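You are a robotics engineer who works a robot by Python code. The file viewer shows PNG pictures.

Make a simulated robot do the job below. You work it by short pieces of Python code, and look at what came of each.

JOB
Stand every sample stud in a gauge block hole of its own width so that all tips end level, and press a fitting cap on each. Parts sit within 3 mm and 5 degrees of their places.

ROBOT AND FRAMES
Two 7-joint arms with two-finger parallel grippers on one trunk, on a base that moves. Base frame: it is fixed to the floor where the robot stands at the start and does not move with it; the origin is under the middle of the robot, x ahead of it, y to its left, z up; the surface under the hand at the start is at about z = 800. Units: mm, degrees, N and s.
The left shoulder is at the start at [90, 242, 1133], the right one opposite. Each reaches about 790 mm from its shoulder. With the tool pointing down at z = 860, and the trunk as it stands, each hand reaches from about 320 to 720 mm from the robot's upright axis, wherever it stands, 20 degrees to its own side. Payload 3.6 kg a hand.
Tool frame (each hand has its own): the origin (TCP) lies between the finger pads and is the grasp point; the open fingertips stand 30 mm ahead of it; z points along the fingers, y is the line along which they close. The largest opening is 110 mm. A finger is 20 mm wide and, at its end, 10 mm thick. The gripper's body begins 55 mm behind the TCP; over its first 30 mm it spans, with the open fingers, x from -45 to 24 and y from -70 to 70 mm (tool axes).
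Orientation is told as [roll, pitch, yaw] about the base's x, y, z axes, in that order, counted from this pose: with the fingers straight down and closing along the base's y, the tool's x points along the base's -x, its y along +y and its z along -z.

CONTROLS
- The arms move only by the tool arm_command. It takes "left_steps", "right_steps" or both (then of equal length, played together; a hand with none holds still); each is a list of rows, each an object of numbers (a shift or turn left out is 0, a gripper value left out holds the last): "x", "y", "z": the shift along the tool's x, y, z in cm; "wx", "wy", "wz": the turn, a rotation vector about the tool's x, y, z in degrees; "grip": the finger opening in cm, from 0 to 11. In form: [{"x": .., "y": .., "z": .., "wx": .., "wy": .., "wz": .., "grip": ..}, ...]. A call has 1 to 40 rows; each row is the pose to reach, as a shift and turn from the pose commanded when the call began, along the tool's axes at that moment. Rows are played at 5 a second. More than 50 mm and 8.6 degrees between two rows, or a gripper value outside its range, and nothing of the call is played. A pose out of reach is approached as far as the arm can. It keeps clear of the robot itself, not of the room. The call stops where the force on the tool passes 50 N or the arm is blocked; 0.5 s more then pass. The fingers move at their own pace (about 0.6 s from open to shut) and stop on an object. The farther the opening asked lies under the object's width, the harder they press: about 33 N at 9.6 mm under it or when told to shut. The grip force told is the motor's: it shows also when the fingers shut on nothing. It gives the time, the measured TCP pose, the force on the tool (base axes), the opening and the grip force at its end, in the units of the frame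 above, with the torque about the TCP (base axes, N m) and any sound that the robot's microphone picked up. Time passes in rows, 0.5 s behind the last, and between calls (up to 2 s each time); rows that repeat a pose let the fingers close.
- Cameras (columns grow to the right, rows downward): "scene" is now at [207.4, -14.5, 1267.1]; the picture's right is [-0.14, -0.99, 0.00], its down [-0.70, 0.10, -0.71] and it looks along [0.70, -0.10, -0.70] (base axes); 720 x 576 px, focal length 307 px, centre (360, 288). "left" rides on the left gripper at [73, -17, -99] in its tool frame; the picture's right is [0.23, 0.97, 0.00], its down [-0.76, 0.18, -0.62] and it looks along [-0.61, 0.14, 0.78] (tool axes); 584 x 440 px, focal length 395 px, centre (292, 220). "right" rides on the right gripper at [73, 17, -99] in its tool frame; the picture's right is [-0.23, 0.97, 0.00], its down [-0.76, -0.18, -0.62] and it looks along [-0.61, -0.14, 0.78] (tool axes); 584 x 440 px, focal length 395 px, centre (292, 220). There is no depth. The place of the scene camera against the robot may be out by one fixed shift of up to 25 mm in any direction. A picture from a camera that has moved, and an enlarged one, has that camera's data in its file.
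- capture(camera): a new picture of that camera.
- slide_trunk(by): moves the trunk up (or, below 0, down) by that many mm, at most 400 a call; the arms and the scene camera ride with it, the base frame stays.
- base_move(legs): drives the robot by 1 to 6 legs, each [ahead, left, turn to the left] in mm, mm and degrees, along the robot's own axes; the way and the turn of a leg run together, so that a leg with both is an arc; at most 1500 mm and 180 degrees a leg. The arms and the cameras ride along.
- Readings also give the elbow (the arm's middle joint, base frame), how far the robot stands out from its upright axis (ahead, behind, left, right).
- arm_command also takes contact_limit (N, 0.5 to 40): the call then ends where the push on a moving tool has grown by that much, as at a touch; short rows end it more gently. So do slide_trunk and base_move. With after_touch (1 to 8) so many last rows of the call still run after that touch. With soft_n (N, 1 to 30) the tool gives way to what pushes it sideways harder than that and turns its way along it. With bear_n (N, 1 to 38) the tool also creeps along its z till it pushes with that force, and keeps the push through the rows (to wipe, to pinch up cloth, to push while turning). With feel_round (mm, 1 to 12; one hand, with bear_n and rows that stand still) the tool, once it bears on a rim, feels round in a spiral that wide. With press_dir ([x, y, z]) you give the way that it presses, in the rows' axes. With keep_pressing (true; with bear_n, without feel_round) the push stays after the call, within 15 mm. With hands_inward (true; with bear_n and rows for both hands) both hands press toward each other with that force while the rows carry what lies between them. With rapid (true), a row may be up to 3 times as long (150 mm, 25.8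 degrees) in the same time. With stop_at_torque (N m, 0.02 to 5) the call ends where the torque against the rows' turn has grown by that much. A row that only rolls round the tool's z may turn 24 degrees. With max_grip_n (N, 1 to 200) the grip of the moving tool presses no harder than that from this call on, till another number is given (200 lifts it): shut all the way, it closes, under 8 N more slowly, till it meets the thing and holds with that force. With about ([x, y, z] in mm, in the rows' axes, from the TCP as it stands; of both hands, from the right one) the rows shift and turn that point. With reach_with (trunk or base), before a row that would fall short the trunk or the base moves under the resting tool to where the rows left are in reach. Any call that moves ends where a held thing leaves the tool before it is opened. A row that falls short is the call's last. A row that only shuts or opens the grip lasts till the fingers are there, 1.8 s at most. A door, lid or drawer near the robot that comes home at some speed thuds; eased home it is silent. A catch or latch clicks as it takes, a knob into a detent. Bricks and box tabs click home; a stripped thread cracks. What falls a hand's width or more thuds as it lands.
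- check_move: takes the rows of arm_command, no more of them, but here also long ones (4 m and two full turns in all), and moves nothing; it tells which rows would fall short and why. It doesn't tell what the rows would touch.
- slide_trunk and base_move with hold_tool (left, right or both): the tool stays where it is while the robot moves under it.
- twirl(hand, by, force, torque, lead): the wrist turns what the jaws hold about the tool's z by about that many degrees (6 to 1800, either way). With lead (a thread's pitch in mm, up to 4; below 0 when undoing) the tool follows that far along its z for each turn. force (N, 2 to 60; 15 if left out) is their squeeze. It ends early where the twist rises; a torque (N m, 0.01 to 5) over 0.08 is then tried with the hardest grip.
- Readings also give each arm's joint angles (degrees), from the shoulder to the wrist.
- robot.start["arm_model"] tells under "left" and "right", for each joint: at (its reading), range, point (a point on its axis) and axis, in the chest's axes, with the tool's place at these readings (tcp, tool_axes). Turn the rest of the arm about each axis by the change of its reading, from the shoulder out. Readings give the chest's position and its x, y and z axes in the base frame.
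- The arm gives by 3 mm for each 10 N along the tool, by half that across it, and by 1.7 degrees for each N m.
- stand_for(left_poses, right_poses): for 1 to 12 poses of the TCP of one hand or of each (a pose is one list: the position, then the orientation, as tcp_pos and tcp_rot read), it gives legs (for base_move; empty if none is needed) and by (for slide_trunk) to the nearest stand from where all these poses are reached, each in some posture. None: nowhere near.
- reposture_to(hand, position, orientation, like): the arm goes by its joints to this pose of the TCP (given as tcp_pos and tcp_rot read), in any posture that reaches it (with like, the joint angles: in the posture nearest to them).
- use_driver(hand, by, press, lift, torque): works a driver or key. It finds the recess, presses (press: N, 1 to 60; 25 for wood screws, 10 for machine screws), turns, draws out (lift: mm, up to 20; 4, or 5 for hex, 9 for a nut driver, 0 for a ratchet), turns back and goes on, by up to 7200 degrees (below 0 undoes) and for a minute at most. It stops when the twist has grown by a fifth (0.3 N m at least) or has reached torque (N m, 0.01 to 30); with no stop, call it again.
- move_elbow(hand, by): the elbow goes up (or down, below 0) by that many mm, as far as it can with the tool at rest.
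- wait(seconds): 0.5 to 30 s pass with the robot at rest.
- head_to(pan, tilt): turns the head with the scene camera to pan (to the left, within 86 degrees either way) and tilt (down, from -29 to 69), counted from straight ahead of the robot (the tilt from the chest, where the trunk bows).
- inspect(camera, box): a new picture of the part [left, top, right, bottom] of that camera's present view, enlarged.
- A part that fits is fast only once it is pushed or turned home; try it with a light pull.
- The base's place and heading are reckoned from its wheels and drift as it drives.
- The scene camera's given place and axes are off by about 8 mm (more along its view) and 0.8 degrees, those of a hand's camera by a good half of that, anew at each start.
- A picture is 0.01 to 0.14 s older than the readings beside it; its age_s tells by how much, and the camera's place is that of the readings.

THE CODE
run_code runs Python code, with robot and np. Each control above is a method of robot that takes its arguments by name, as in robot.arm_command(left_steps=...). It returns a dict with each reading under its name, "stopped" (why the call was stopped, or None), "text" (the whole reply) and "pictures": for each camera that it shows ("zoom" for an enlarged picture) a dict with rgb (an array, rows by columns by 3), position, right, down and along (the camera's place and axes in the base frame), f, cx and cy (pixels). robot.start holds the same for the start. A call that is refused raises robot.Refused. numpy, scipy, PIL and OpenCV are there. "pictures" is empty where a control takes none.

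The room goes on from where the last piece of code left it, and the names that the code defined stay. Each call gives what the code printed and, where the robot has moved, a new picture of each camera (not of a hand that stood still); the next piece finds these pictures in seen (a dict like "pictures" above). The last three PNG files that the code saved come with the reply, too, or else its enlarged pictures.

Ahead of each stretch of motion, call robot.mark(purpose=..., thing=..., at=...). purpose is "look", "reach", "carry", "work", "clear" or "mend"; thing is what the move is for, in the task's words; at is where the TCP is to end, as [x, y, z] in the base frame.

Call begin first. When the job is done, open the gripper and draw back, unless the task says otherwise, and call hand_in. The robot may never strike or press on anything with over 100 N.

Request:
begin()

```text
The code runs in /workdir/runs/start0.
t: 0.0
left_tcp_pos: [416.4, 190.2, 1128.1]
left_tcp_rot: [0.1, 0.0, 0.1]
left_ft_force: [-0.3, 0.2, -0.2]
left_ft_torque: [-0.02, 0.01, -0.04]
left_gripper_width: 110.0
left_gripper_force: 0.1
left_joint angles: [135.6, 45.6, -95.9, 113.6, 160.8, -120.7, 110.0]
left_elbow: [287.8, 447.0, 1264.9]
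right_tcp_pos: [415.8, -148.9, 1151.8]
right_tcp_rot: [0.0, 0.1, 0.1]
right_ft_force: [0.5, -0.7, 0.1]
right_ft_torque: [0.0, -0.01, 0.02]
right_gripper_width: 110.0
right_gripper_force: 0.2
right_joint angles: [132.9, 38.1, -88.5, 108.8, -103.9, 126.4, -150.6]
right_elbow: [312.0, -411.2, 1271.9]
trunk travel left (down, up): [-250.0, 513.0]
robot x, y, heading: [-0.8, -2.2, 0.3]
stands out: [472.0, 270.0, 509.0, 472.0]
chest position: [72.2, 0.7, 1137.0]
chest axes: [[0.9805, 0.0, -0.1965], [0.0, 1.0, 0.0], [0.1965, 0.0, 0.9805]]
head pan, tilt: [-7.9, 44.8]
at 0 s; pictures: scene, right, left
```

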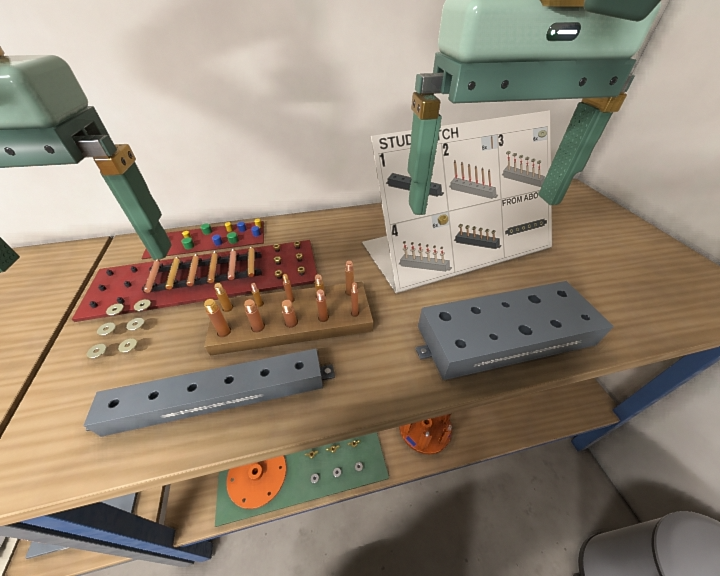

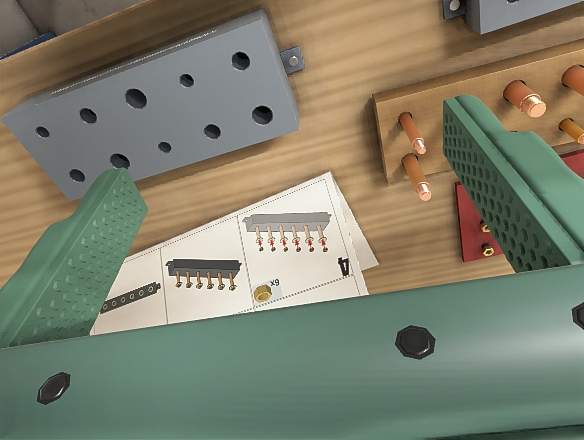

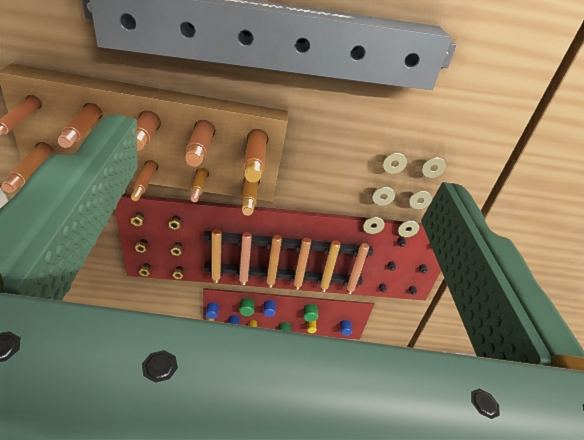

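```python
from PIL import Image
import pickle
print(robot.start.keys())
for k,v in robot.start['pictures'].items():
    print(k,{a:b for a,b in v.items() if a!='rgb'})
def zoom(cam,box,name=None):
    r=robot.inspect(camera=cam,box=box)
    p=r['pictures']['zoom']
    if name: Image.fromarray(p['rgb']).save(name)
    return p
z1=zoom('scene',[190,240,390,380],'a.png')
z2=zoom('scene',[400,260,620,400],'b.png')
z3=zoom('scene',[70,200,330,370],'c.png')
print({a:b for a,b in z1.items() if a!='rgb'}, z1['rgb'].shape)
```

```text
dict_keys(['stopped', 'text', 't', 'left_tcp_pos', 'left_tcp_rot', 'left_ft_force', 'left_ft_torque', 'left_gripper_width', 'left_gripper_force', 'left_joint angles', 'left_elbow', 'right_tcp_pos', 'right_tcp_rot', 'right_ft_force', 'right_ft_torque', 'right_gripper_width', 'right_gripper_force', 'right_joint angles', 'right_elbow', 'trunk travel left (down, up)', 'robot x, y, heading', 'stands out', 'chest position', 'chest axes', 'head pan, tilt', 'pictures', 'arm_model'])
scene {'position': array([ 207.4,  -14.5, 1267.1]), 'right': array([-1.366e-01, -9.906e-01,  1.000e-04]), 'down': array([-0.6978,  0.0962, -0.7098]), 'along': array([ 0.7031, -0.097 , -0.7044]), 'f': 307.1, 'cx': 360.0, 'cy': 288.0, 'age_s': 0.036}
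right {'position': array([ 342.2, -133.1, 1250.2]), 'right': array([ 2.260e-01,  9.741e-01, -8.000e-04]), 'down': array([ 0.763 , -0.1766,  0.6217]), 'along': array([ 0.6055, -0.1411, -0.7832]), 'f': 394.9, 'cx': 292.0, 'cy': 220.0, 'age_s': 0.039}
left {'position': array([ 343.9,  173. , 1226.6]), 'right': array([-2.283e-01,  9.736e-01, -4.000e-04]), 'down': array([0.7601, 0.1785, 0.6248]), 'along': array([ 0.6083,  0.1423, -0.7808]), 'f': 394.9, 'cx': 292.0, 'cy': 220.0, 'age_s': 0.027}
{'position': array([ 207.4,  -14.5, 1267.1]), 'right': array([-1.366e-01, -9.906e-01,  1.000e-04]), 'down': array([-0.6978,  0.0962, -0.7098]), 'along': array([ 0.7031, -0.097 , -0.7044]), 'f': 1105.6, 'cx': 612.0, 'cy': 208.8, 'age_s': 0.036} (576, 720, 3)
at 0 s; pictures: a.png, b.png, c.png
```

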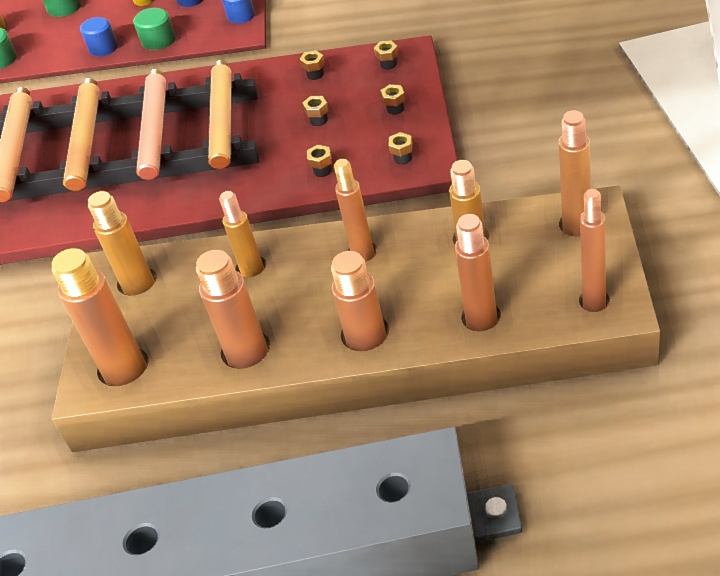

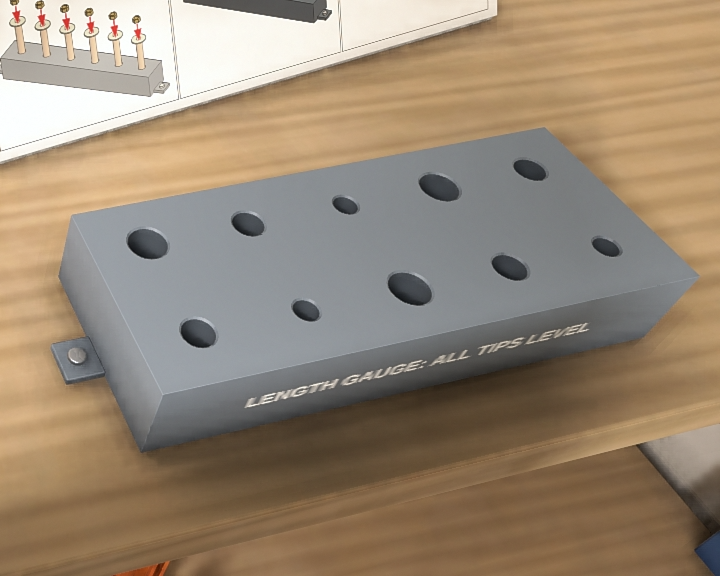

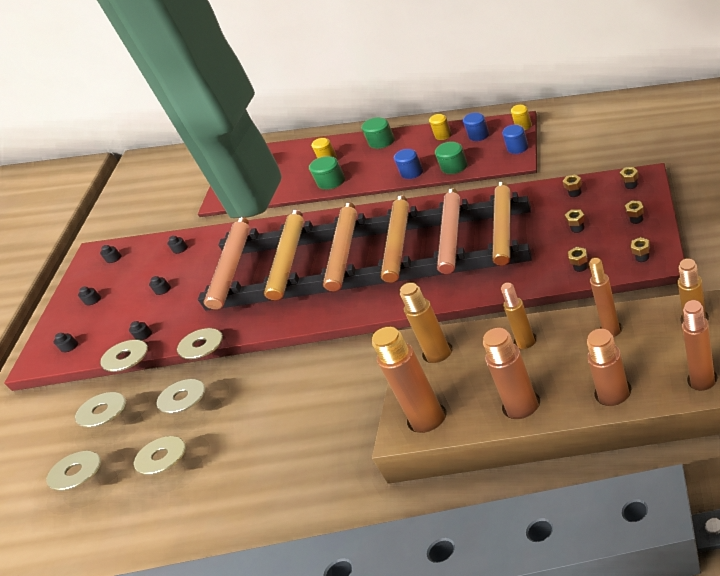

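```python
z1=zoom('scene',[360,100,570,300],'a.png')
z2=zoom('scene',[80,330,340,450],'b.png')
z3=zoom('scene',[140,190,280,290],'c.png')
```

```text
at 0 s; pictures: a.png, b.png, c.png
```

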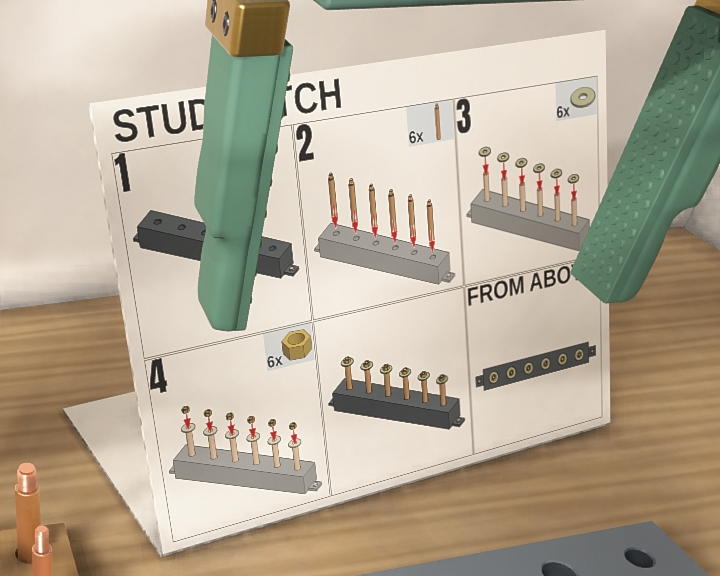

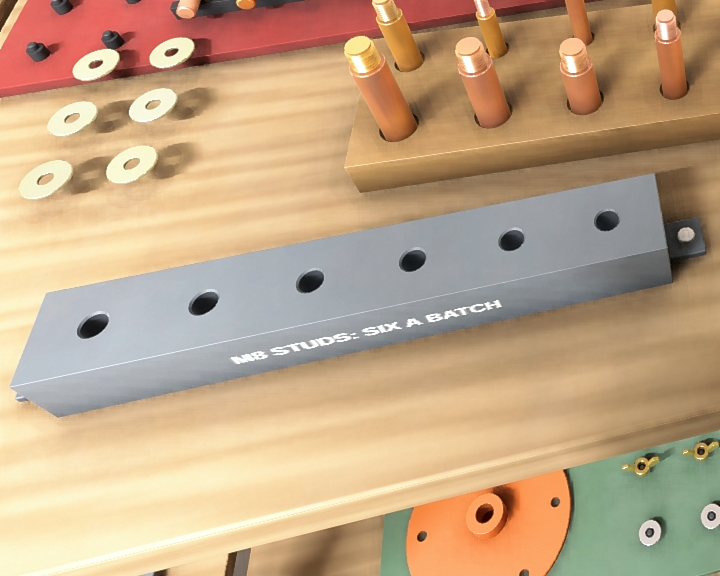

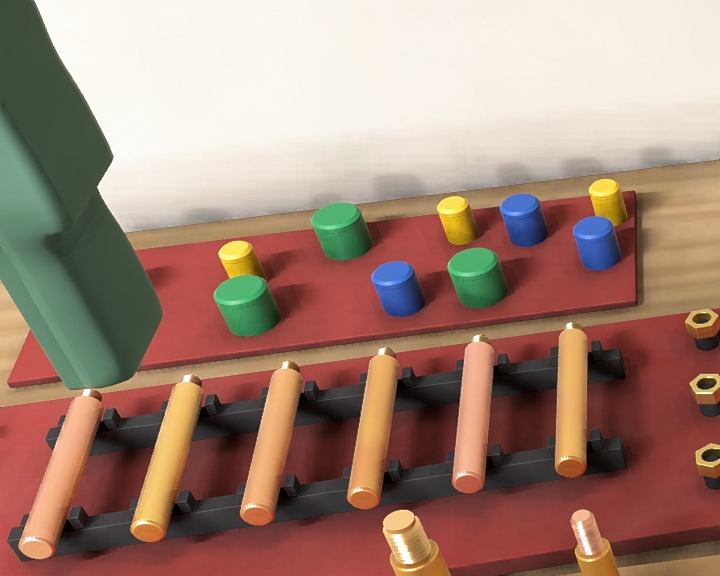

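```python
z1=zoom('right',[0,0,310,230],'a.png')
z2=zoom('left',[0,50,300,250],'b.png')
z3=zoom('left',[190,250,390,360],'c.png')
```

```text
at 0 s; pictures: a.png, b.png, c.png
```

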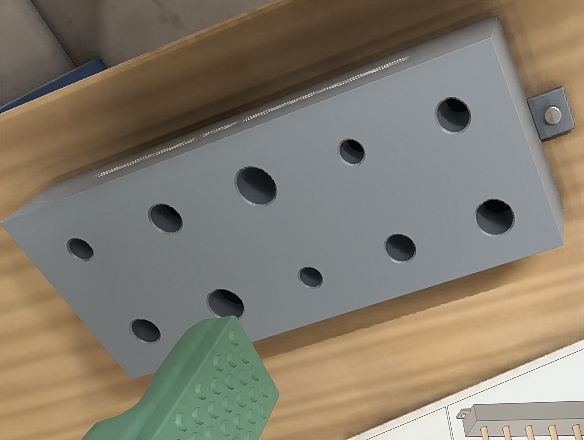

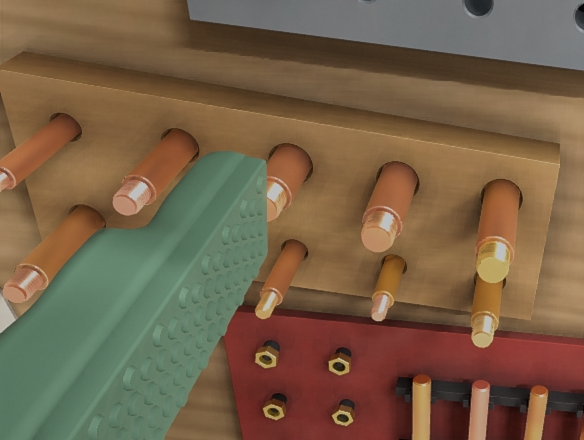

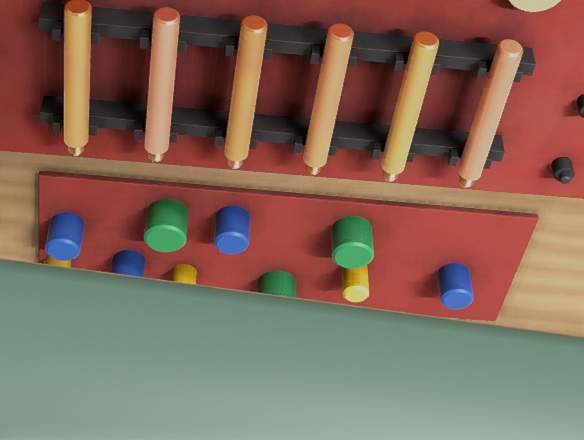

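```python
z1=zoom('right',[170,35,290,125],'a.png')
z2=zoom('right',[100,60,220,165],'b.png')
z3=zoom('right',[20,95,140,190],'c.png')
```

```text
at 0 s; pictures: a.png, b.png, c.png
```

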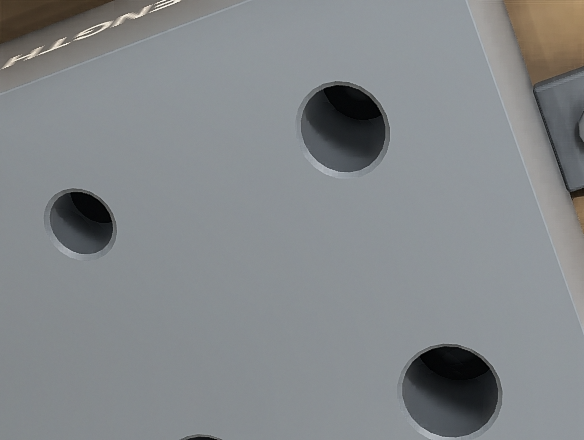

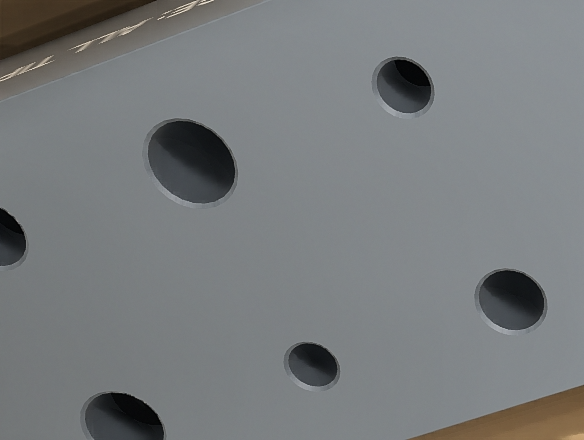

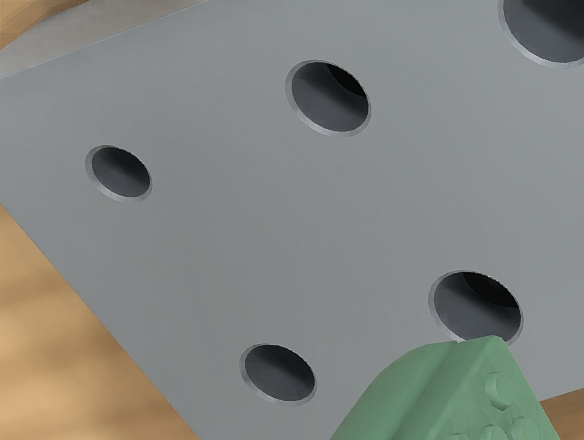

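```python
import cv2
from scipy.spatial.transform import Rotation as Rot
from scipy.optimize import least_squares
def ray(p,u,v):
    d=np.array(p['along'])+np.array(p['right'])*(u-p['cx'])/p['f']+np.array(p['down'])*(v-p['cy'])/p['f']
    return np.array(p['position'],float), d/np.linalg.norm(d)
def onz(p,u,v,z):
    o,d=ray(p,u,v); return o+d*(z-o[2])/d[2]
def proj(p,X):
    X=np.asarray(X,float)-np.array(p['position'])
    a=X@np.array(p['along'])
    return np.stack([p['cx']+p['f']*(X@np.array(p['right']))/a, p['cy']+p['f']*(X@np.array(p['down']))/a],-1)
def tri(obs):
    A=np.zeros((3,3));b=np.zeros(3)
    for p,u,v in obs:
        o,d=ray(p,u,v);M=np.eye(3)-np.outer(d,d);A+=M;b+=M@o
    X=np.linalg.solve(A,b)
    return X,[np.round(np.linalg.norm(np.cross(X-ray(p,u,v)[0],ray(p,u,v)[1])),1) for p,u,v in obs]
np.set_printoptions(precision=2,suppress=True,linewidth=160)
S0=robot.start['pictures']['scene'];R0=robot.start['pictures']['right'];L0=robot.start['pictures']['left']
zs=zoom('scene',[400,260,620,400]); zr=zoom('right',[0,0,310,230])
hs=[(198,332),(305,310),(409,288),(510,267),(606,246),(147,243),(248,223),(345,204),(439,186),(530,169)]
hr=[(453,114),(352,151),(256,185),(165,217),(80,248),(495,216),(400,247),(311,276),(225,303),(146,330)]
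for a,b in zip(hs,hr):
    print(tri([(zs,*a),(zr,*b)]), onz(zr,*b,840), onz(zs,*a,840))
print(robot.start['arm_model'])
```

```text
(array([ 434.84, -194.15,  905.94]), [np.float64(5.7), np.float64(5.7)]) [ 448.41 -211.2   840.  ] [ 480.52 -221.64  840.  ]
(array([ 439.26, -244.19,  907.38]), [np.float64(5.3), np.float64(5.3)]) [ 454.67 -271.28  840.  ] [ 486.1  -281.82  840.  ]
(array([ 442.52, -292.85,  911.04]), [np.float64(5.0), np.float64(5.0)]) [ 460.36 -331.63  840.  ] [ 492.11 -342.75  840.  ]
(array([ 445.52, -340.61,  914.73]), [np.float64(4.5), np.float64(4.5)]) [ 465.94 -392.11  840.  ] [ 497.95 -404.08  840.  ]
(array([ 448.97, -387.18,  918.2 ]), [np.float64(4.0), np.float64(4.0)]) [ 472.09 -452.21  840.  ] [ 504.38 -465.04  840.  ]
(array([ 486.2 , -189.12,  904.87]), [np.float64(5.8), np.float64(5.8)]) [ 508.68 -204.91  840.  ] [ 540.95 -215.39  840.  ]
(array([ 489.34, -238.94,  908.47]), [np.float64(5.6), np.float64(5.6)]) [ 514.67 -265.48  840.  ] [ 547.28 -276.5   840.  ]
(array([ 491.91, -286.98,  912.61]), [np.float64(5.2), np.float64(5.2)]) [ 520.58 -325.4   840.  ] [ 553.44 -337.31  840.  ]
(array([ 493.96, -334.09,  916.84]), [np.float64(5.0), np.float64(5.0)]) [ 525.93 -386.11  840.  ] [ 559.31 -398.19  840.  ]
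(array([ 497.82, -381.63,  918.61]), [np.float64(4.1), np.float64(4.1)]) [ 532.58 -445.63  840.  ] [ 564.87 -458.98  840.  ]
{'left': {'at': [135.65, 45.64, -95.87, 113.58, 160.78, -120.66, 110.02], 'range': [[-66.0, 170.0], [-23.0, 147.0], [-147.0, 147.0], [2.0, 144.0], [-164.0, 164.0], [-164.0, 164.0], [-172.0, 172.0]], 'point': [[19.3, 173.7, 0.2], [19.3, 241.7, 0.2], [65.0, 308.6, 47.0], [188.3, 444.5, 169.0], [238.2, 370.4, 206.0], [302.2, 189.5, 245.3], [313.1, 189.5, 191.4]], 'axis': [[0.0, -1.0, 0.0], [-0.7155, 0.0, 0.6986], [-0.4885, -0.715, -0.5002], [0.6607, 0.0715, -0.7473], [-0.3271, 0.9234, -0.2008], [-0.8964, 0.2959, 0.33], [-0.197, 0.0002, 0.9804]], 'slides': [False, False, False, False, False, False, False], 'tcp': [339.7, 189.5, 59.0], 'tool_axes': [[-0.9804, -0.0008, -0.197], [-0.0008, 1.0, -0.0004], [0.197, -0.0002, -0.9804]]}, 'right': {'at': [132.9, 38.07, -88.48, 108.77, -103.93, 126.39, -150.59], 'range': [[-66.0, 170.0], [-23.0, 147.0], [-147.0, 147.0], [2.0, 144.0], [-164.0, 164.0], [-164.0, 164.0], [-172.0, 172.0]], 'point': [[19.3, -173.7, 0.2], [19.3, -241.7, 0.2], [73.3, -299.5, 50.4], [211.8, -411.2, 180.3], [252.5, -333.9, 221.6], [296.5, -149.1, 269.3], [307.3, -149.1, 215.3]], 'axis': [[0.0, -1.0, 0.0], [0.6811, 0.0, -0.7322], [0.5764, -0.6167, 0.5362], [-0.6928, -0.0209, 0.7208], [0.2248, 0.9435, 0.2434], [-0.3191, 0.7541, -0.574], [0.1961, -0.0001, -0.9806]], 'slides': [False, False, False, False, False, False, False], 'tcp': [333.8, -149.1, 83.0], 'tool_axes': [[-0.9806, -0.0003, -0.1961], [-0.0003, 1.0, -0.0002], [0.1961, -0.0001, -0.9806]]}}
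at 0 s; pictures: 014_zoom.png, 015_zoom.png
```

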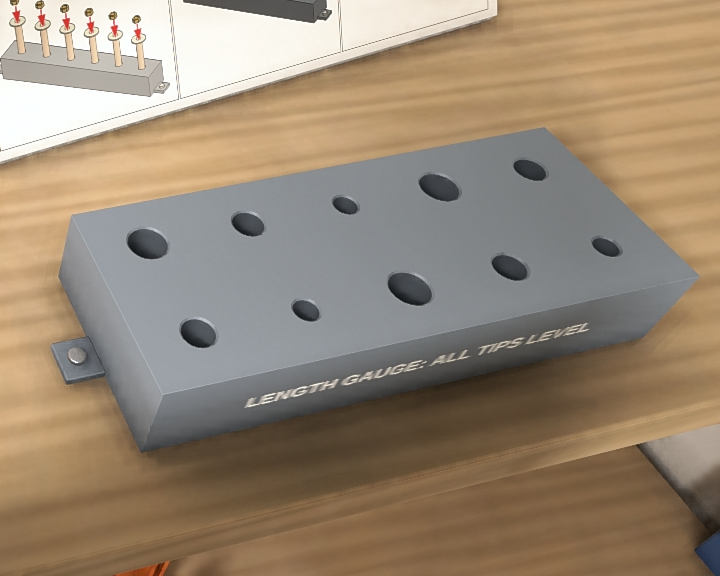

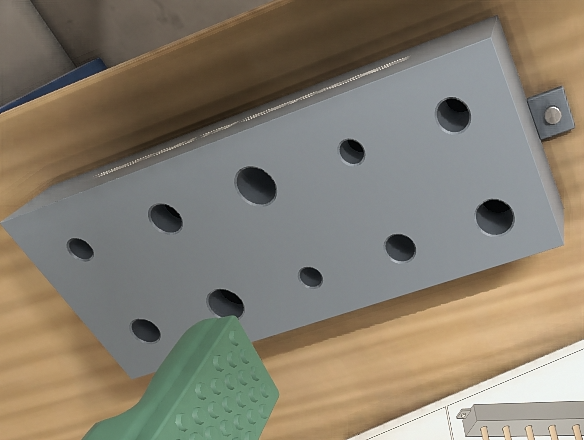

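```python
zr2=zoom('right',[364,0,584,166],'a.png')
zr3=zoom('right',[364,120,584,286],'b.png')
zl2=zoom('left',[0,0,220,166],'c.png')
```

```text
at 0 s; pictures: a.png, b.png, c.png
```

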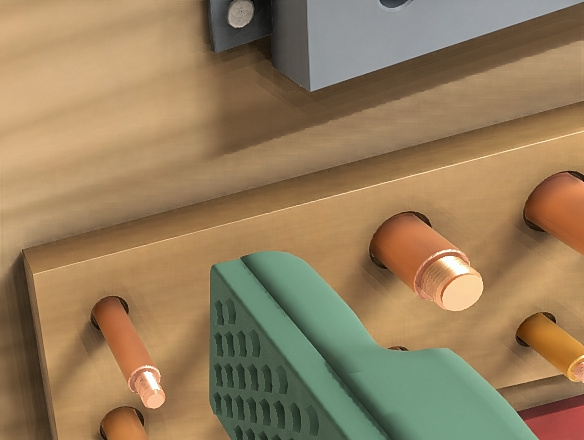

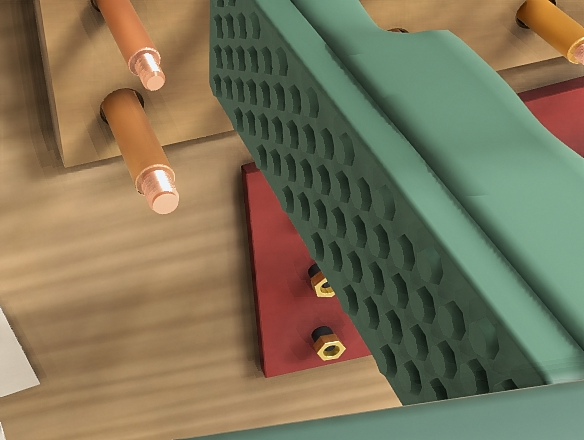

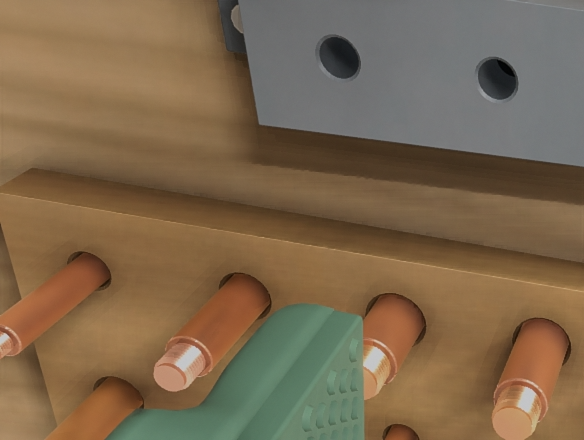

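```python
zl3=zoom('left',[0,130,220,296],'a.png')
zl4=zoom('left',[150,100,310,220],'b.png')
zs2=zoom('scene',[190,240,390,380],'c.png')
```

```text
at 0 s; pictures: a.png, b.png, c.png
```

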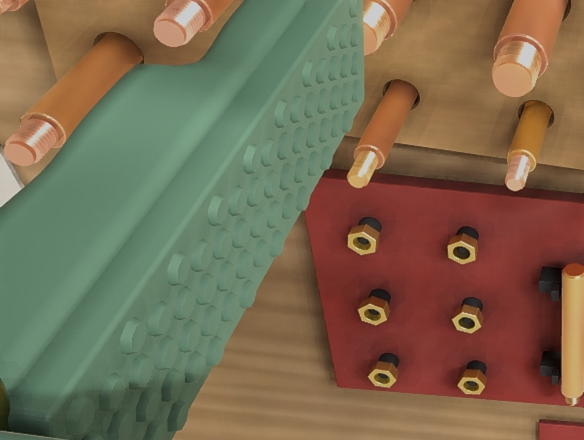

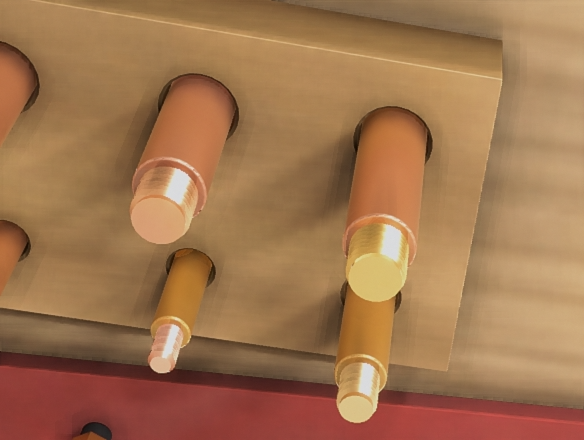

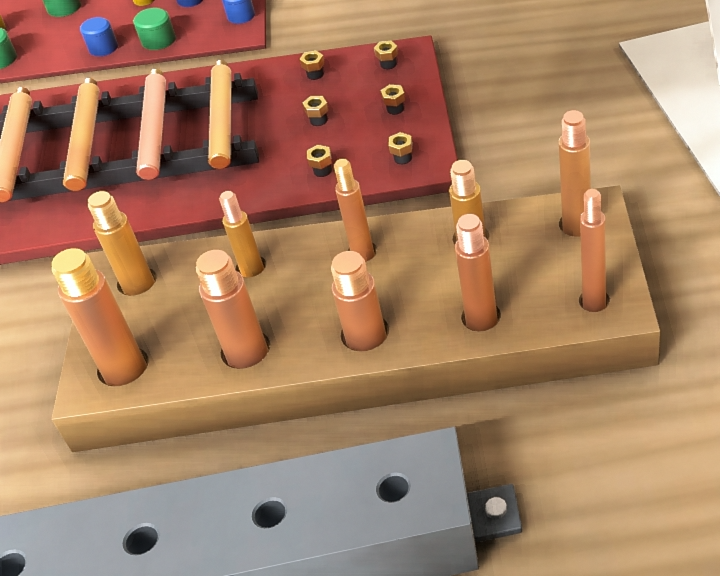

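```python
obs={ 
'N1':[('s',zs2,71,259),('l',zl4,376,277)],
'N2':[('s',zs2,214,261),('l',zl4,161,219),('l',zl3,513,77)],
'N3':[('s',zs2,348,261),('r',zr2,462,293)],
'N4':[('s',zs2,469,221),('l',zl2,171,376),('l',zl3,171,33)],
'N5':[('s',zs2,592,194),('r',zr2,154,399),('r',zr3,153,81)],
'F1':[('s',zs2,100,199),('l',zl4,357,408)],
'F2':[('s',zs2,227,196),('l',zl4,162,364),('l',zl3,515,183)],
'F3':[('s',zs2,342,164),('l',zl3,358,179)],
'F5':[('s',zs2,573,117),('l',zl3,21,153),('r',zr3,164,202)],
'rk_nr_t':[('s',zs2,660,332),('r',zr2,33,274)],
'rk_nr_b':[('s',zs2,657,364),('r',zr2,23,250),('l',zl2,33,168)],
'lb_fr':[('s',zs2,456,428),('r',zr2,310,91),('l',zl2,259,124)],
'screw':[('s',zs2,496,506),('r',zr2,240,13)],
'nut1':[('s',zs2,385,48),('r',zr3,330,349),('l',zl3,382,377)],
'nut2':[('s',zs2,392,94),('l',zl3,373,312)],
'lbh1':[('s',zs2,393,488),('l',zl2,338,57)],
'lbh2':[('s',zs2,268,513),('l',zl2,497,79)],
'rk_nl_t':[('s',zs2,53,418),('l',zl4,501,79)],
'rk_nl_b':[('s',zs2,73,451),('l',zl4,503,41)],
'rk_fr_t':[('s',zs2,620,186),('r',zr3,64,166)],
'tray':[('s',zs2,433,36),('r',zr3,267,377),('l',zl3,337,386)],
}
for i,(a,b) in enumerate(zip(hs,hr)): obs['H%d'%i]=[('s',zs,*a),('r',zr,*b)]
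def corr(p,e):
    # e: 3 shift in the camera's own axes (mm), 3 rotvec in the camera's own axes (deg)
    M=np.array([p['right'],p['down'],p['along']],float).T
    U,_,Vt=np.linalg.svd(M); M=U@Vt
    M2=M@Rot.from_rotvec(np.radians(e[3:6])).as_matrix()
    q=dict(p); q['position']=np.array(p['position'])+M@e[:3]
    q['right'],q['down'],q['along']=M2.T
    return q
names=list(obs)
X0=np.array([tri([(p,u,v) for c,p,u,v in obs[n]])[0] for n in names])
def res(x):
    E={'s':x[0:6],'l':x[6:12],'r':x[12:18]}; X=x[18:].reshape(-1,3); r=[]
    for n,P in zip(names,X):
        for c,p,u,v in obs[n]:
            r+=list((proj(corr(p,E[c]),P)-[u,v])/1.2)
    D=dict(zip(names,X))
    hz=np.array([D['H%d'%i][2] for i in range(10)]); r+=list((hz-hz.mean())/0.3)
    r+=[(D['rk_nr_t'][2]-D['rk_nl_t'][2])/.3,(D['rk_nr_t'][2]-D['rk_fr_t'][2])/.3,(D['rk_nr_b'][2]-D['rk_nl_b'][2])/.3,(D['lbh1'][2]-D['lb_fr'][2])/.3,(D['lbh2'][2]-D['lb_fr'][2])/.3]
    r+=list((D['rk_nr_t'][:2]-D['rk_nr_b'][:2])/.5)+list((D['rk_nl_t'][:2]-D['rk_nl_b'][:2])/.5)
    r+=list(E['s']/[15,15,15,.6,.6,.6])+list(E['l']/[3,3,4,.35,.35,.35])+list(E['r']/[3,3,4,.35,.35,.35])
    return np.array(r)
sol=least_squares(res,np.r_[np.zeros(18),X0.ravel()])
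E={'s':sol.x[0:6],'l':sol.x[6:12],'r':sol.x[12:18]};print(E, np.sqrt((sol.fun**2).mean()))
PT=dict(zip(names,sol.x[18:].reshape(-1,3)))
for n in names: print(n,PT[n])
```

```text
{'s': array([  0.58,  17.93, -13.27,   0.11,  -0.2 ,   0.02]), 'l': array([ 0.  , -2.05, -2.46, -0.02,  0.09,  0.44]), 'r': array([ 1.19,  2.62,  2.94, -0.06, -0.11, -0.14])} 0.4040785201959876
N1 [549.32 183.1  901.7 ]
N2 [551.73 124.32 889.06]
N3 [552.76  64.85 879.78]
N4 [556.38   6.58 894.32]
N5 [558.1  -52.36 902.81]
F1 [605.61 185.73 886.07]
F2 [607.93 126.9  878.2 ]
F3 [610.11  68.01 890.19]
F5 [615.25 -49.57 902.65]
rk_nr_t [533.68 -82.3  825.96]
rk_nr_b [533.71 -82.25 798.85]
lb_fr [481.78  21.29 838.17]
screw [458.22   6.42 805.11]
nut1 [799.51  57.66 822.23]
nut2 [749.51  53.4  822.94]
lbh1 [453.7   49.   838.18]
lbh2 [448.69 101.96 838.19]
rk_nl_t [520.98 210.72 825.98]
rk_nl_b [520.81 210.89 798.78]
rk_fr_t [642.12 -77.59 825.96]
tray [827.7   28.42 809.29]
H0 [ 449.15 -209.5   853.42]
H1 [ 455.   -267.48  853.39]
H2 [ 460.69 -325.88  853.4 ]
H3 [ 466.25 -384.56  853.41]
H4 [ 472.37 -442.88  853.41]
H5 [ 507.36 -203.41  853.42]
H6 [ 513.36 -262.01  853.42]
H7 [ 519.22 -320.17  853.43]
H8 [ 524.72 -378.72  853.43]
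H9 [ 530.71 -436.83  853.41]
at 0 s; pictures: none, as the robot has not moved
```

```python
zsc=zoom('scene',[140,190,280,290]); zlc=zoom('left',[190,250,390,360])
cs=lambda p:corr(p,E['s']); cl=lambda p:corr(p,E['l']); cr=lambda p:corr(p,E['r'])
capobs={'G1':((242,289),(353,252)),'Y1':((235,249),(356,292)),'G2':((337,215),None),'B1':((393,272),(232,239)),'G3':((473,261),(165,233)),'Y2':((453,205),None),'B2':((520,204),None),'B3':((594,227),(63,248)),'Y3':((604,187),None)}
for k,(a,b) in capobs.items():
    if b: print(k,tri([(cs(zsc),*a),(cl(zlc),*b)]))
for k,(a,b) in capobs.items(): print(k,onz(cs(zsc),*a,820))
print('B0',onz(cl(zlc),456,298,820))
for uv in [(0,525),(200,471),(400,417),(600,367),(715,338)]: print('edge',onz(cs(S0),*uv,799))
for uv in [(110,236),(380,203),(570,183)]: print('back',onz(cs(S0),*uv,799))
for uv in [(395,292),(553,247),(362,242)]: print('sign',onz(cs(S0),*uv,799))
for uv in [(215,545),(570,432)]: print('shelf',[onz(cs(S0),*uv,z) for z in (200,300,400)])
print('F4',[onz(cs(zs2),462,167,z) for z in (875,878,881)])
```

```text
G1 (array([840.88, 319.98, 826.96]), [np.float64(1.1), np.float64(1.1)])
Y1 (array([872.17, 330.02, 829.34]), [np.float64(0.7), np.float64(0.7)])
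B1 (array([844.53, 252.46, 827.09]), [np.float64(1.3), np.float64(1.3)])
G3 (array([846.43, 215.77, 828.16]), [np.float64(1.6), np.float64(1.6)])
B3 (array([875.96, 163.36, 823.79]), [np.float64(0.8), np.float64(0.8)])
G1 [853.08 325.35 820.  ]
Y1 [888.21 337.47 820.  ]
G2 [912.3  294.39 820.  ]
B1 [857.48 256.79 820.  ]
G3 [861.57 220.02 820.  ]
Y2 [913.58 237.93 820.  ]
B2 [909.81 204.31 820.  ]
B3 [883.39 164.84 820.  ]
Y3 [920.06 163.58 820.  ]
B0 [876.44 392.51 820.  ]
edge [306.41 413.04 799.  ]
edge [334.09 186.14 799.  ]
edge [368.58 -96.6  799.  ]
edge [ 405.63 -453.36  799.  ]
edge [ 432.08 -703.82  799.  ]
back [931.76 545.64 799.  ]
back [1001.16 -181.74  799.  ]
back [1042.02 -821.44  799.  ]
sign [ 629.24 -146.    799.  ]
sign [ 729.14 -567.85  799.  ]
sign [ 815.14 -101.33  799.  ]
shelf [array([337.63, 360.97, 200.  ]), array([323.33, 325.9 , 300.  ]), array([309.02, 290.83, 400.  ])]
shelf [array([ 478.91, -755.94,  200.  ]), array([ 451.32, -686.01,  300.  ]), array([ 423.74, -616.07,  400.  ])]
F4 [array([616.54,   9.27, 875.  ]), array([613.22,   9.1 , 878.  ]), array([609.89,   8.94, 881.  ])]
at 0 s; pictures: 022_zoom.png, 023_zoom.png
```

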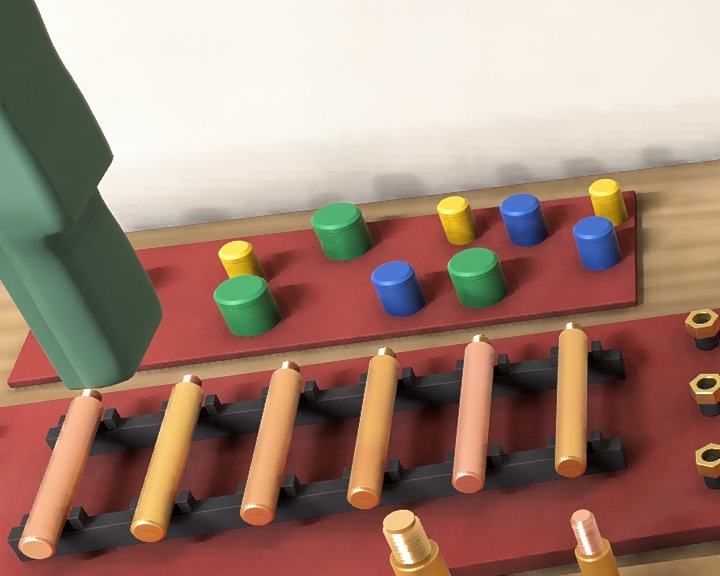

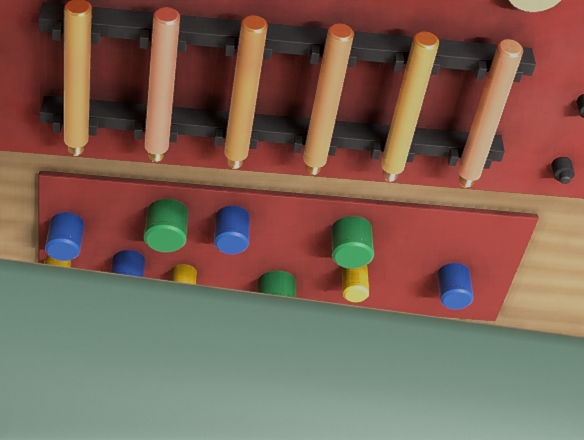

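```python
def sf(**k):
    try:
        r=robot.stand_for(**k); print(r['text'] if isinstance(r,dict) else r)
    except robot.Refused as e: print('ref',e)
studs=[[549,183,880,0,0,6],[606,186,870,0,0,6],[606,186,960,0,0,6],[615,-50,880,0,0,6]]
holes=[[449,-209,900,0,0,6],[472,-443,900,0,0,6],[531,-437,900,0,0,6],[531,-437,970,0,0,6],[449,-209,970,0,0,6]]
sf(right_poses=studs+holes)
caps=[[865,385,835,0,0,6],[900,290,835,0,0,6],[905,160,835,0,0,6]]
sf(right_poses=caps)
sf(right_poses=caps+holes)
sf(left_poses=caps+holes)
sf(left_poses=caps,right_poses=holes)
sf(left_poses=caps)
sf(left_poses=holes)
print(robot.start['text'])
```

```text
legs: [[75.0, 150.0, 0.0], [0.0, 0.0, 15.0]]
by: 0.0
legs: [[75.0, 225.0, 0.0], [0.0, 0.0, 60.0]]
by: -200.0
legs: None
by: None
legs: None
by: None
legs: None
by: None
legs: [[75.0, 300.0, 0.0], [0.0, 0.0, -60.0]]
by: -200.0
legs: [[75.0, -300.0, 0.0], [0.0, 0.0, -15.0]]
by: 0.0
t: 0.0
left_tcp_pos: [416.4, 190.2, 1128.1]
left_tcp_rot: [0.1, 0.0, 0.1]
left_ft_force: [-0.3, 0.2, -0.2]
left_ft_torque: [-0.02, 0.01, -0.04]
left_gripper_width: 110.0
left_gripper_force: 0.1
left_joint angles: [135.6, 45.6, -95.9, 113.6, 160.8, -120.7, 110.0]
left_elbow: [287.8, 447.0, 1264.9]
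right_tcp_pos: [415.8, -148.9, 1151.8]
right_tcp_rot: [0.0, 0.1, 0.1]
right_ft_force: [0.5, -0.7, 0.1]
right_ft_torque: [0.0, -0.01, 0.02]
right_gripper_width: 110.0
right_gripper_force: 0.2
right_joint angles: [132.9, 38.1, -88.5, 108.8, -103.9, 126.4, -150.6]
right_elbow: [312.0, -411.2, 1271.9]
trunk travel left (down, up): [-250.0, 513.0]
robot x, y, heading: [-0.8, -2.2, 0.3]
stands out: [472.0, 270.0, 509.0, 472.0]
chest position: [72.2, 0.7, 1137.0]
chest axes: [[0.9805, 0.0, -0.1965], [0.0, 1.0, 0.0], [0.1965, 0.0, 0.9805]]
head pan, tilt: [-7.9, 44.8]
at 0 s; pictures: scene
```

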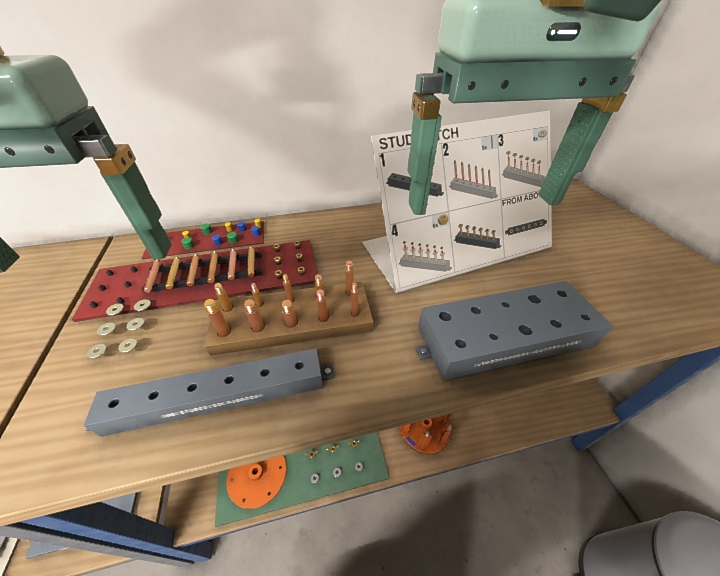

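```python
def pose(p,yaw,tilt=0):
    # tilt>0 : fingers lean away from the robot
    R=Rot.from_euler('z',yaw,degrees=True)*Rot.from_euler('y',-tilt,degrees=True)
    return list(p)+list(R.as_euler('xyz',degrees=True))
for tilt in (0,10,20,30):
    C=[pose(p,y,tilt) for p,y in [([865,385,850],20),([900,290,850],10),([905,160,850],0),([865,385,920],20),([905,160,920],0)]]
    H=[pose(p,y,tilt) for p,y in [([449,-209,930],-70),([472,-443,930],-75),([531,-437,930],-70),([531,-437,970],-70)]]
    print(tilt,'all'); sf(left_poses=C+H)
    print(tilt,'near holes'); sf(left_poses=C+[pose([449,-209,930],-70,tilt),pose([519,-320,930],-70,tilt)])
    print(tilt,'near caps'); sf(left_poses=[pose([840,320,850],0,tilt),pose([850,215,850],0,tilt),pose([905,160,850],0,tilt)]+H)
```

```text
0 all
legs: None
by: None
0 near holes
legs: [[75.0, 150.0, 0.0], [0.0, 0.0, -60.0]]
by: -100.0
0 near caps
legs: [[75.0, 75.0, 0.0], [0.0, 0.0, -60.0]]
by: -100.0
10 all
legs: [[75.0, 75.0, 0.0], [0.0, 0.0, -60.0]]
by: -100.0
10 near holes
legs: [[75.0, 150.0, 0.0], [0.0, 0.0, -60.0]]
by: -100.0
10 near caps
legs: [[75.0, 75.0, 0.0], [0.0, 0.0, -60.0]]
by: -200.0
20 all
legs: [[75.0, 75.0, 0.0], [0.0, 0.0, -60.0]]
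by: -100.0
20 near holes
legs: [[75.0, 150.0, 0.0], [0.0, 0.0, -60.0]]
by: -100.0
20 near caps
legs: [[75.0, 75.0, 0.0], [0.0, 0.0, -60.0]]
by: -100.0
30 all
legs: [[75.0, 75.0, 0.0], [0.0, 0.0, -60.0]]
by: 0.0
30 near holes
legs: [[75.0, 0.0, 0.0], [0.0, 0.0, -30.0]]
by: -200.0
30 near caps
legs: [[75.0, 75.0, 0.0], [0.0, 0.0, -60.0]]
by: 0.0
at 0 s; pictures: scene
```

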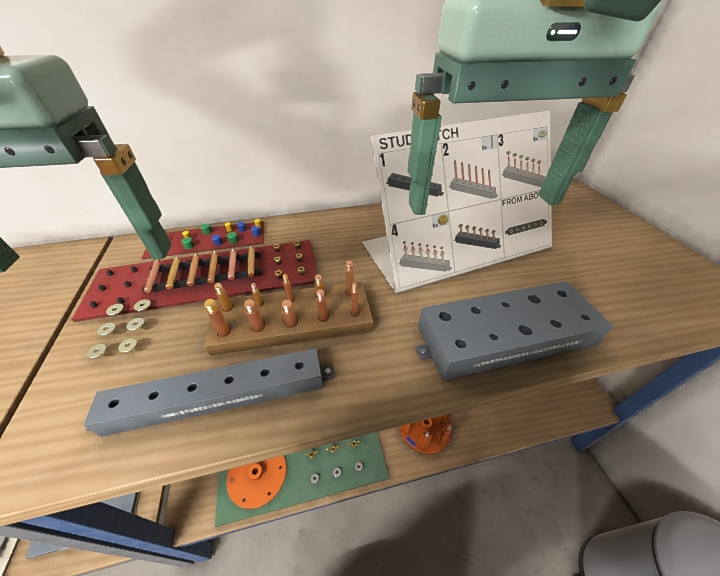

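```python
def zoom_at(cam,pic,X,k=6):
    # pic: present full picture (corrected), X: 3D point
    u,v=proj(pic,X); H,W=pic['rgb'].shape[:2]
    w,h=W/k,H/k
    l=min(max(u-w/2,0),W-w); t=min(max(v-h/2,0),H-h)
    return zoom(cam,[float(l),float(t),float(l+w),float(t+h)])
def rectify(p,C,half=14,ppm=12,z=None):
    # top-down view of the plane z round C: picture up = +x, picture left = +y
    n=int(2*half*ppm); g=(np.arange(n)-(n-1)/2)/ppm
    XX=C[0]-g[:,None]+0*g[None,:]; YY=C[1]-g[None,:]+0*g[:,None]
    P=np.stack([XX,YY,np.full_like(XX,C[2] if z is None else z)],-1)
    uv=proj(p,P).astype(np.float32)-0.5
    return cv2.remap(p['rgb'],uv[...,0],uv[...,1],cv2.INTER_CUBIC)
HZ={}
tiles=[]
for i in range(10):
    HZ[i]=zoom_at('right',cr(R0),PT['H%d'%i])
    tiles.append(rectify(cr(HZ[i]),PT['H%d'%i],half=13,ppm=10))
img=np.vstack([np.hstack(tiles[5:]),np.hstack(tiles[:5])])
Image.fromarray(np.clip(img.astype(float)*1.6,0,255).astype(np.uint8)).save('a.png')
```

```text
at 0 s; pictures: a.png
```

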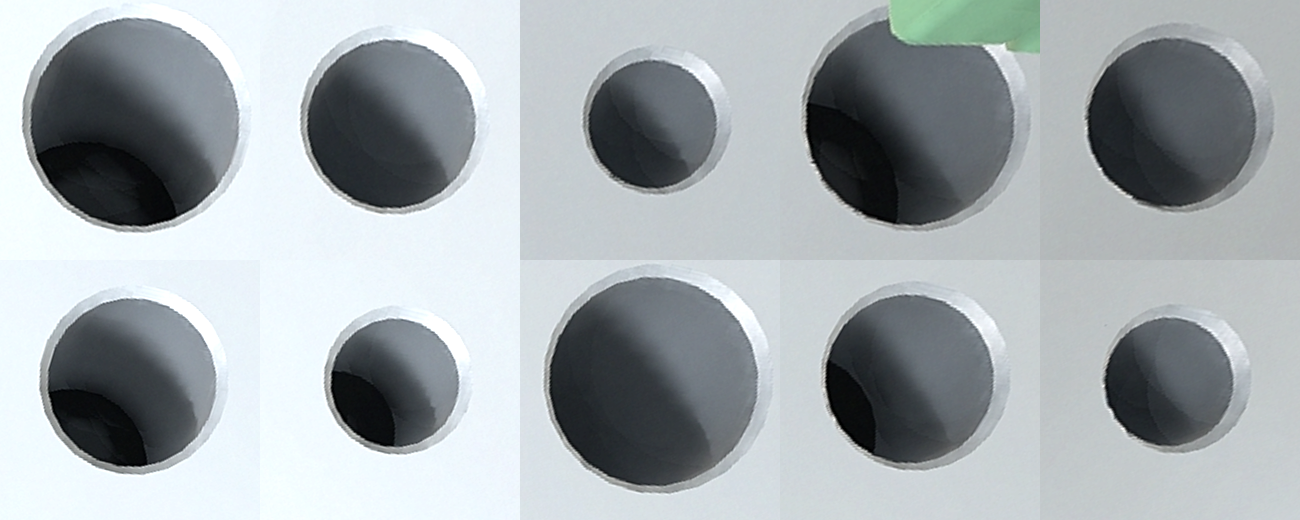

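```python
RD=np.diag([-1.,1.,-1.])
def Rm(rpy): return Rot.from_euler('xyz',rpy,degrees=True).as_matrix()@RD
def Ry(yaw,tilt=0): return (Rot.from_euler('z',yaw,degrees=True)*Rot.from_euler('y',-tilt,degrees=True)).as_matrix()@RD
ST={'r':robot.start}
def upd(r):
    if 'right_tcp_pos' in r or 'left_tcp_pos' in r:
        d=dict(ST['r']); d.update(r); ST['r']=d
    return r
def tcp(h): return np.array(ST['r'][h+'_tcp_pos'],float), Rm(ST['r'][h+'_tcp_rot'])
def show(h,r=None):
    r=r or ST['r']
    print('t',r['t'],'stop',r['stopped'],'pos',r[h+'_tcp_pos'],'rot',r[h+'_tcp_rot'],'F',r[h+'_ft_force'],'T',r[h+'_ft_torque'],'w',r[h+'_gripper_width'],'gf',r[h+'_gripper_force'])
def torow(h,P,R,grip=None,base=None):
    p0,R0_=base or tcp(h)
    d=R0_.T@(np.asarray(P,float)-p0)/10; w=Rot.from_matrix(R0_.T@R).as_rotvec(degrees=True)
    row=dict(x=float(d[0]),y=float(d[1]),z=float(d[2]),wx=float(w[0]),wy=float(w[1]),wz=float(w[2]))
    if grip is not None: row['grip']=float(grip)/10
    return row
def plan(h,wps,R=None,vmax=220,acc=500,blend=40,wmax=38,rfrac=(0,1),start=None):
    p0,Ra=start or tcp(h); Rb=Ra if R is None else R
    pts=[p0]+[np.asarray(w,float) for w in wps]
    bl=blend if hasattr(blend,'__len__') else [blend]*len(pts)
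    poly=[pts[0]]
    for i in range(1,len(pts)-1):
        a,b,c=pts[i-1],pts[i],pts[i+1]; la,lc=np.linalg.norm(b-a),np.linalg.norm(c-b)
        ra=min(bl[i-1],la*(1 if i==1 else .5)); rc=min(bl[i-1],lc*(1 if i==len(pts)-2 else .5))
        A=b+(a-b)*ra/max(la,1e-9); C=b+(c-b)*rc/max(lc,1e-9)
        for t in np.linspace(0,1,15): poly.append((1-t)**2*A+2*t*(1-t)*b+t*t*C)
    poly.append(pts[-1]); poly=np.array(poly)
    s=np.r_[0,np.cumsum(np.linalg.norm(np.diff(poly,axis=0),axis=1))]; Ltot=s[-1]
    rv=Rot.from_matrix(Rb@Ra.T).as_rotvec(); ang=np.degrees(np.linalg.norm(rv))
    v=vmax
    if ang>1e-3: v=min(v,max(Ltot,1e-3)*(rfrac[1]-rfrac[0])*wmax/ang)
    ta=min(v/acc,np.sqrt(max(Ltot,1e-6)/acc)); v=min(v,acc*ta) ; T=Ltot/max(v,1e-9)+ta if Ltot>1e-6 else 0.2
    n=max(1,int(np.ceil(T/0.2-1e-6))); out=[]
    for k in range(1,n+1):
        t=T*k/n
        if Ltot<=1e-6: sk=Ltot; f=1
        else:
            sk=0.5*v/ta*t*t if t<ta else (Ltot-0.5*v/ta*(T-t)**2 if t>T-ta else v*(t-ta/2))
            f=np.clip((sk/Ltot-rfrac[0])/(rfrac[1]-rfrac[0]),0,1)
        P=np.array([np.interp(sk,s,poly[:,j]) for j in range(3)])
        out.append((P,Rot.from_rotvec(rv*f).as_matrix()@Ra))
    return out
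def go(h,wps,R=None,grip=None,gripat=0,hold=0,check=False,kw={},**k):
    pl=plan(h,wps,R,**k); pl+= [pl[-1]]*hold
    rows=[torow(h,P,Q,grip if (grip is not None and i>=gripat) else None) for i,(P,Q) in enumerate(pl)]
    if check:
        r=robot.check_move(**{h+'_steps':rows}); print(len(rows),r['text']); return r
    r=upd(robot.arm_command(**{h+'_steps':rows},**kw)); show(h,r); return r
def mark(p,t,at): robot.mark(purpose=p,thing=t,at=[float(round(a,1)) for a in at])
# sign's left edge
o,d=ray(cs(S0),372,135); n=np.array([0.23,-0.973,0]); t=(np.array([629,-146,0])-o)@n/(d@n); print('sign top left',o+d*t)
zf=zoom('scene',[395,40,645,240],'a.png')
zf2=zoom('scene',[0,40,275,260],'b.png')
```

```text
sign top left [ 769.59 -112.77 1068.99]
at 0 s; pictures: a.png, b.png
```

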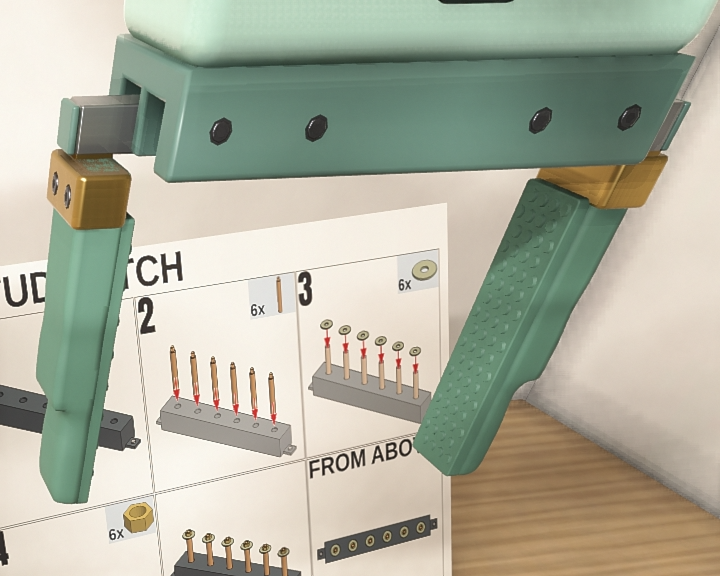

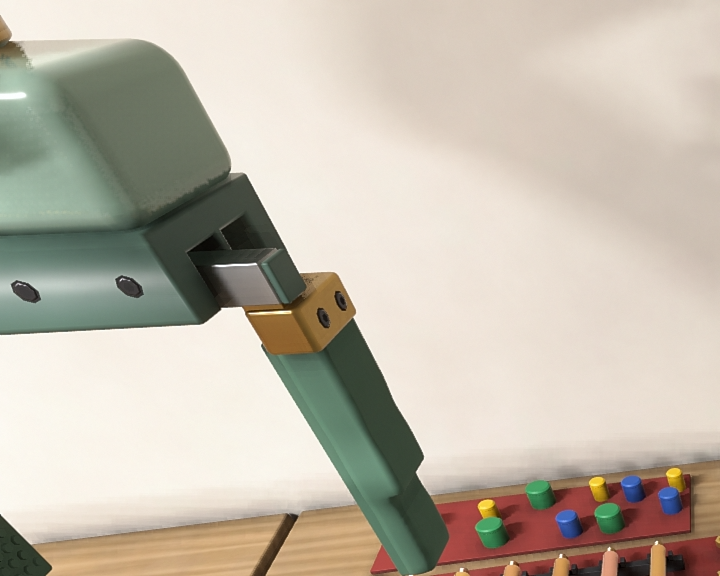

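```python
mark('reach','sample stud',[478,91,1152])
r=upd(robot.base_move(legs=[[55,145,12]])); print(r['text'])
mark('look','gauge block',r['right_tcp_pos'])
r=upd(robot.head_to(pan=-45,tilt=45)); show('right')
```

```text
t: 1.9
left_tcp_pos: [407.6, 419.9, 1128.2]
left_tcp_rot: [0.0, 0.0, 11.8]
left_ft_force: [-0.9, 0.4, 0.1]
left_ft_torque: [0.01, 0.02, -0.01]
left_gripper_width: 110.0
left_gripper_force: 0.2
left_joint angles: [135.7, 45.6, -95.9, 113.5, 160.8, -120.7, 110.0]
left_elbow: [231.4, 646.9, 1264.9]
right_tcp_pos: [476.0, 88.4, 1152.3]
right_tcp_rot: [0.1, 0.1, 11.9]
right_ft_force: [-0.2, -1.1, -0.3]
right_ft_torque: [0.02, 0.03, -0.02]
right_gripper_width: 110.0
right_gripper_force: 0.0
right_joint angles: [132.9, 38.1, -88.5, 108.8, -103.9, 126.4, -150.6]
right_elbow: [430.8, -186.7, 1272.1]
trunk travel left (down, up): [-250.0, 513.0]
robot x, y, heading: [41.3, 147.1, 11.7]
stands out: [472.0, 317.0, 508.0, 473.0]
chest position: [108.6, 165.1, 1136.9]
chest axes: [[0.96, 0.1999, -0.1963], [-0.2038, 0.979, 0.0003], [0.1922, 0.0397, 0.9806]]
head pan, tilt: [-7.9, 44.8]
t 3.4 stop None pos [476.2, 88.6, 1152.2] rot [0.1, 0.1, 11.9] F [-0.9, -0.5, -0.4] T [0.04, 0.01, 0.02] w 110.0 gf 0.1
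at 3 s; pictures: scene, right, left
```

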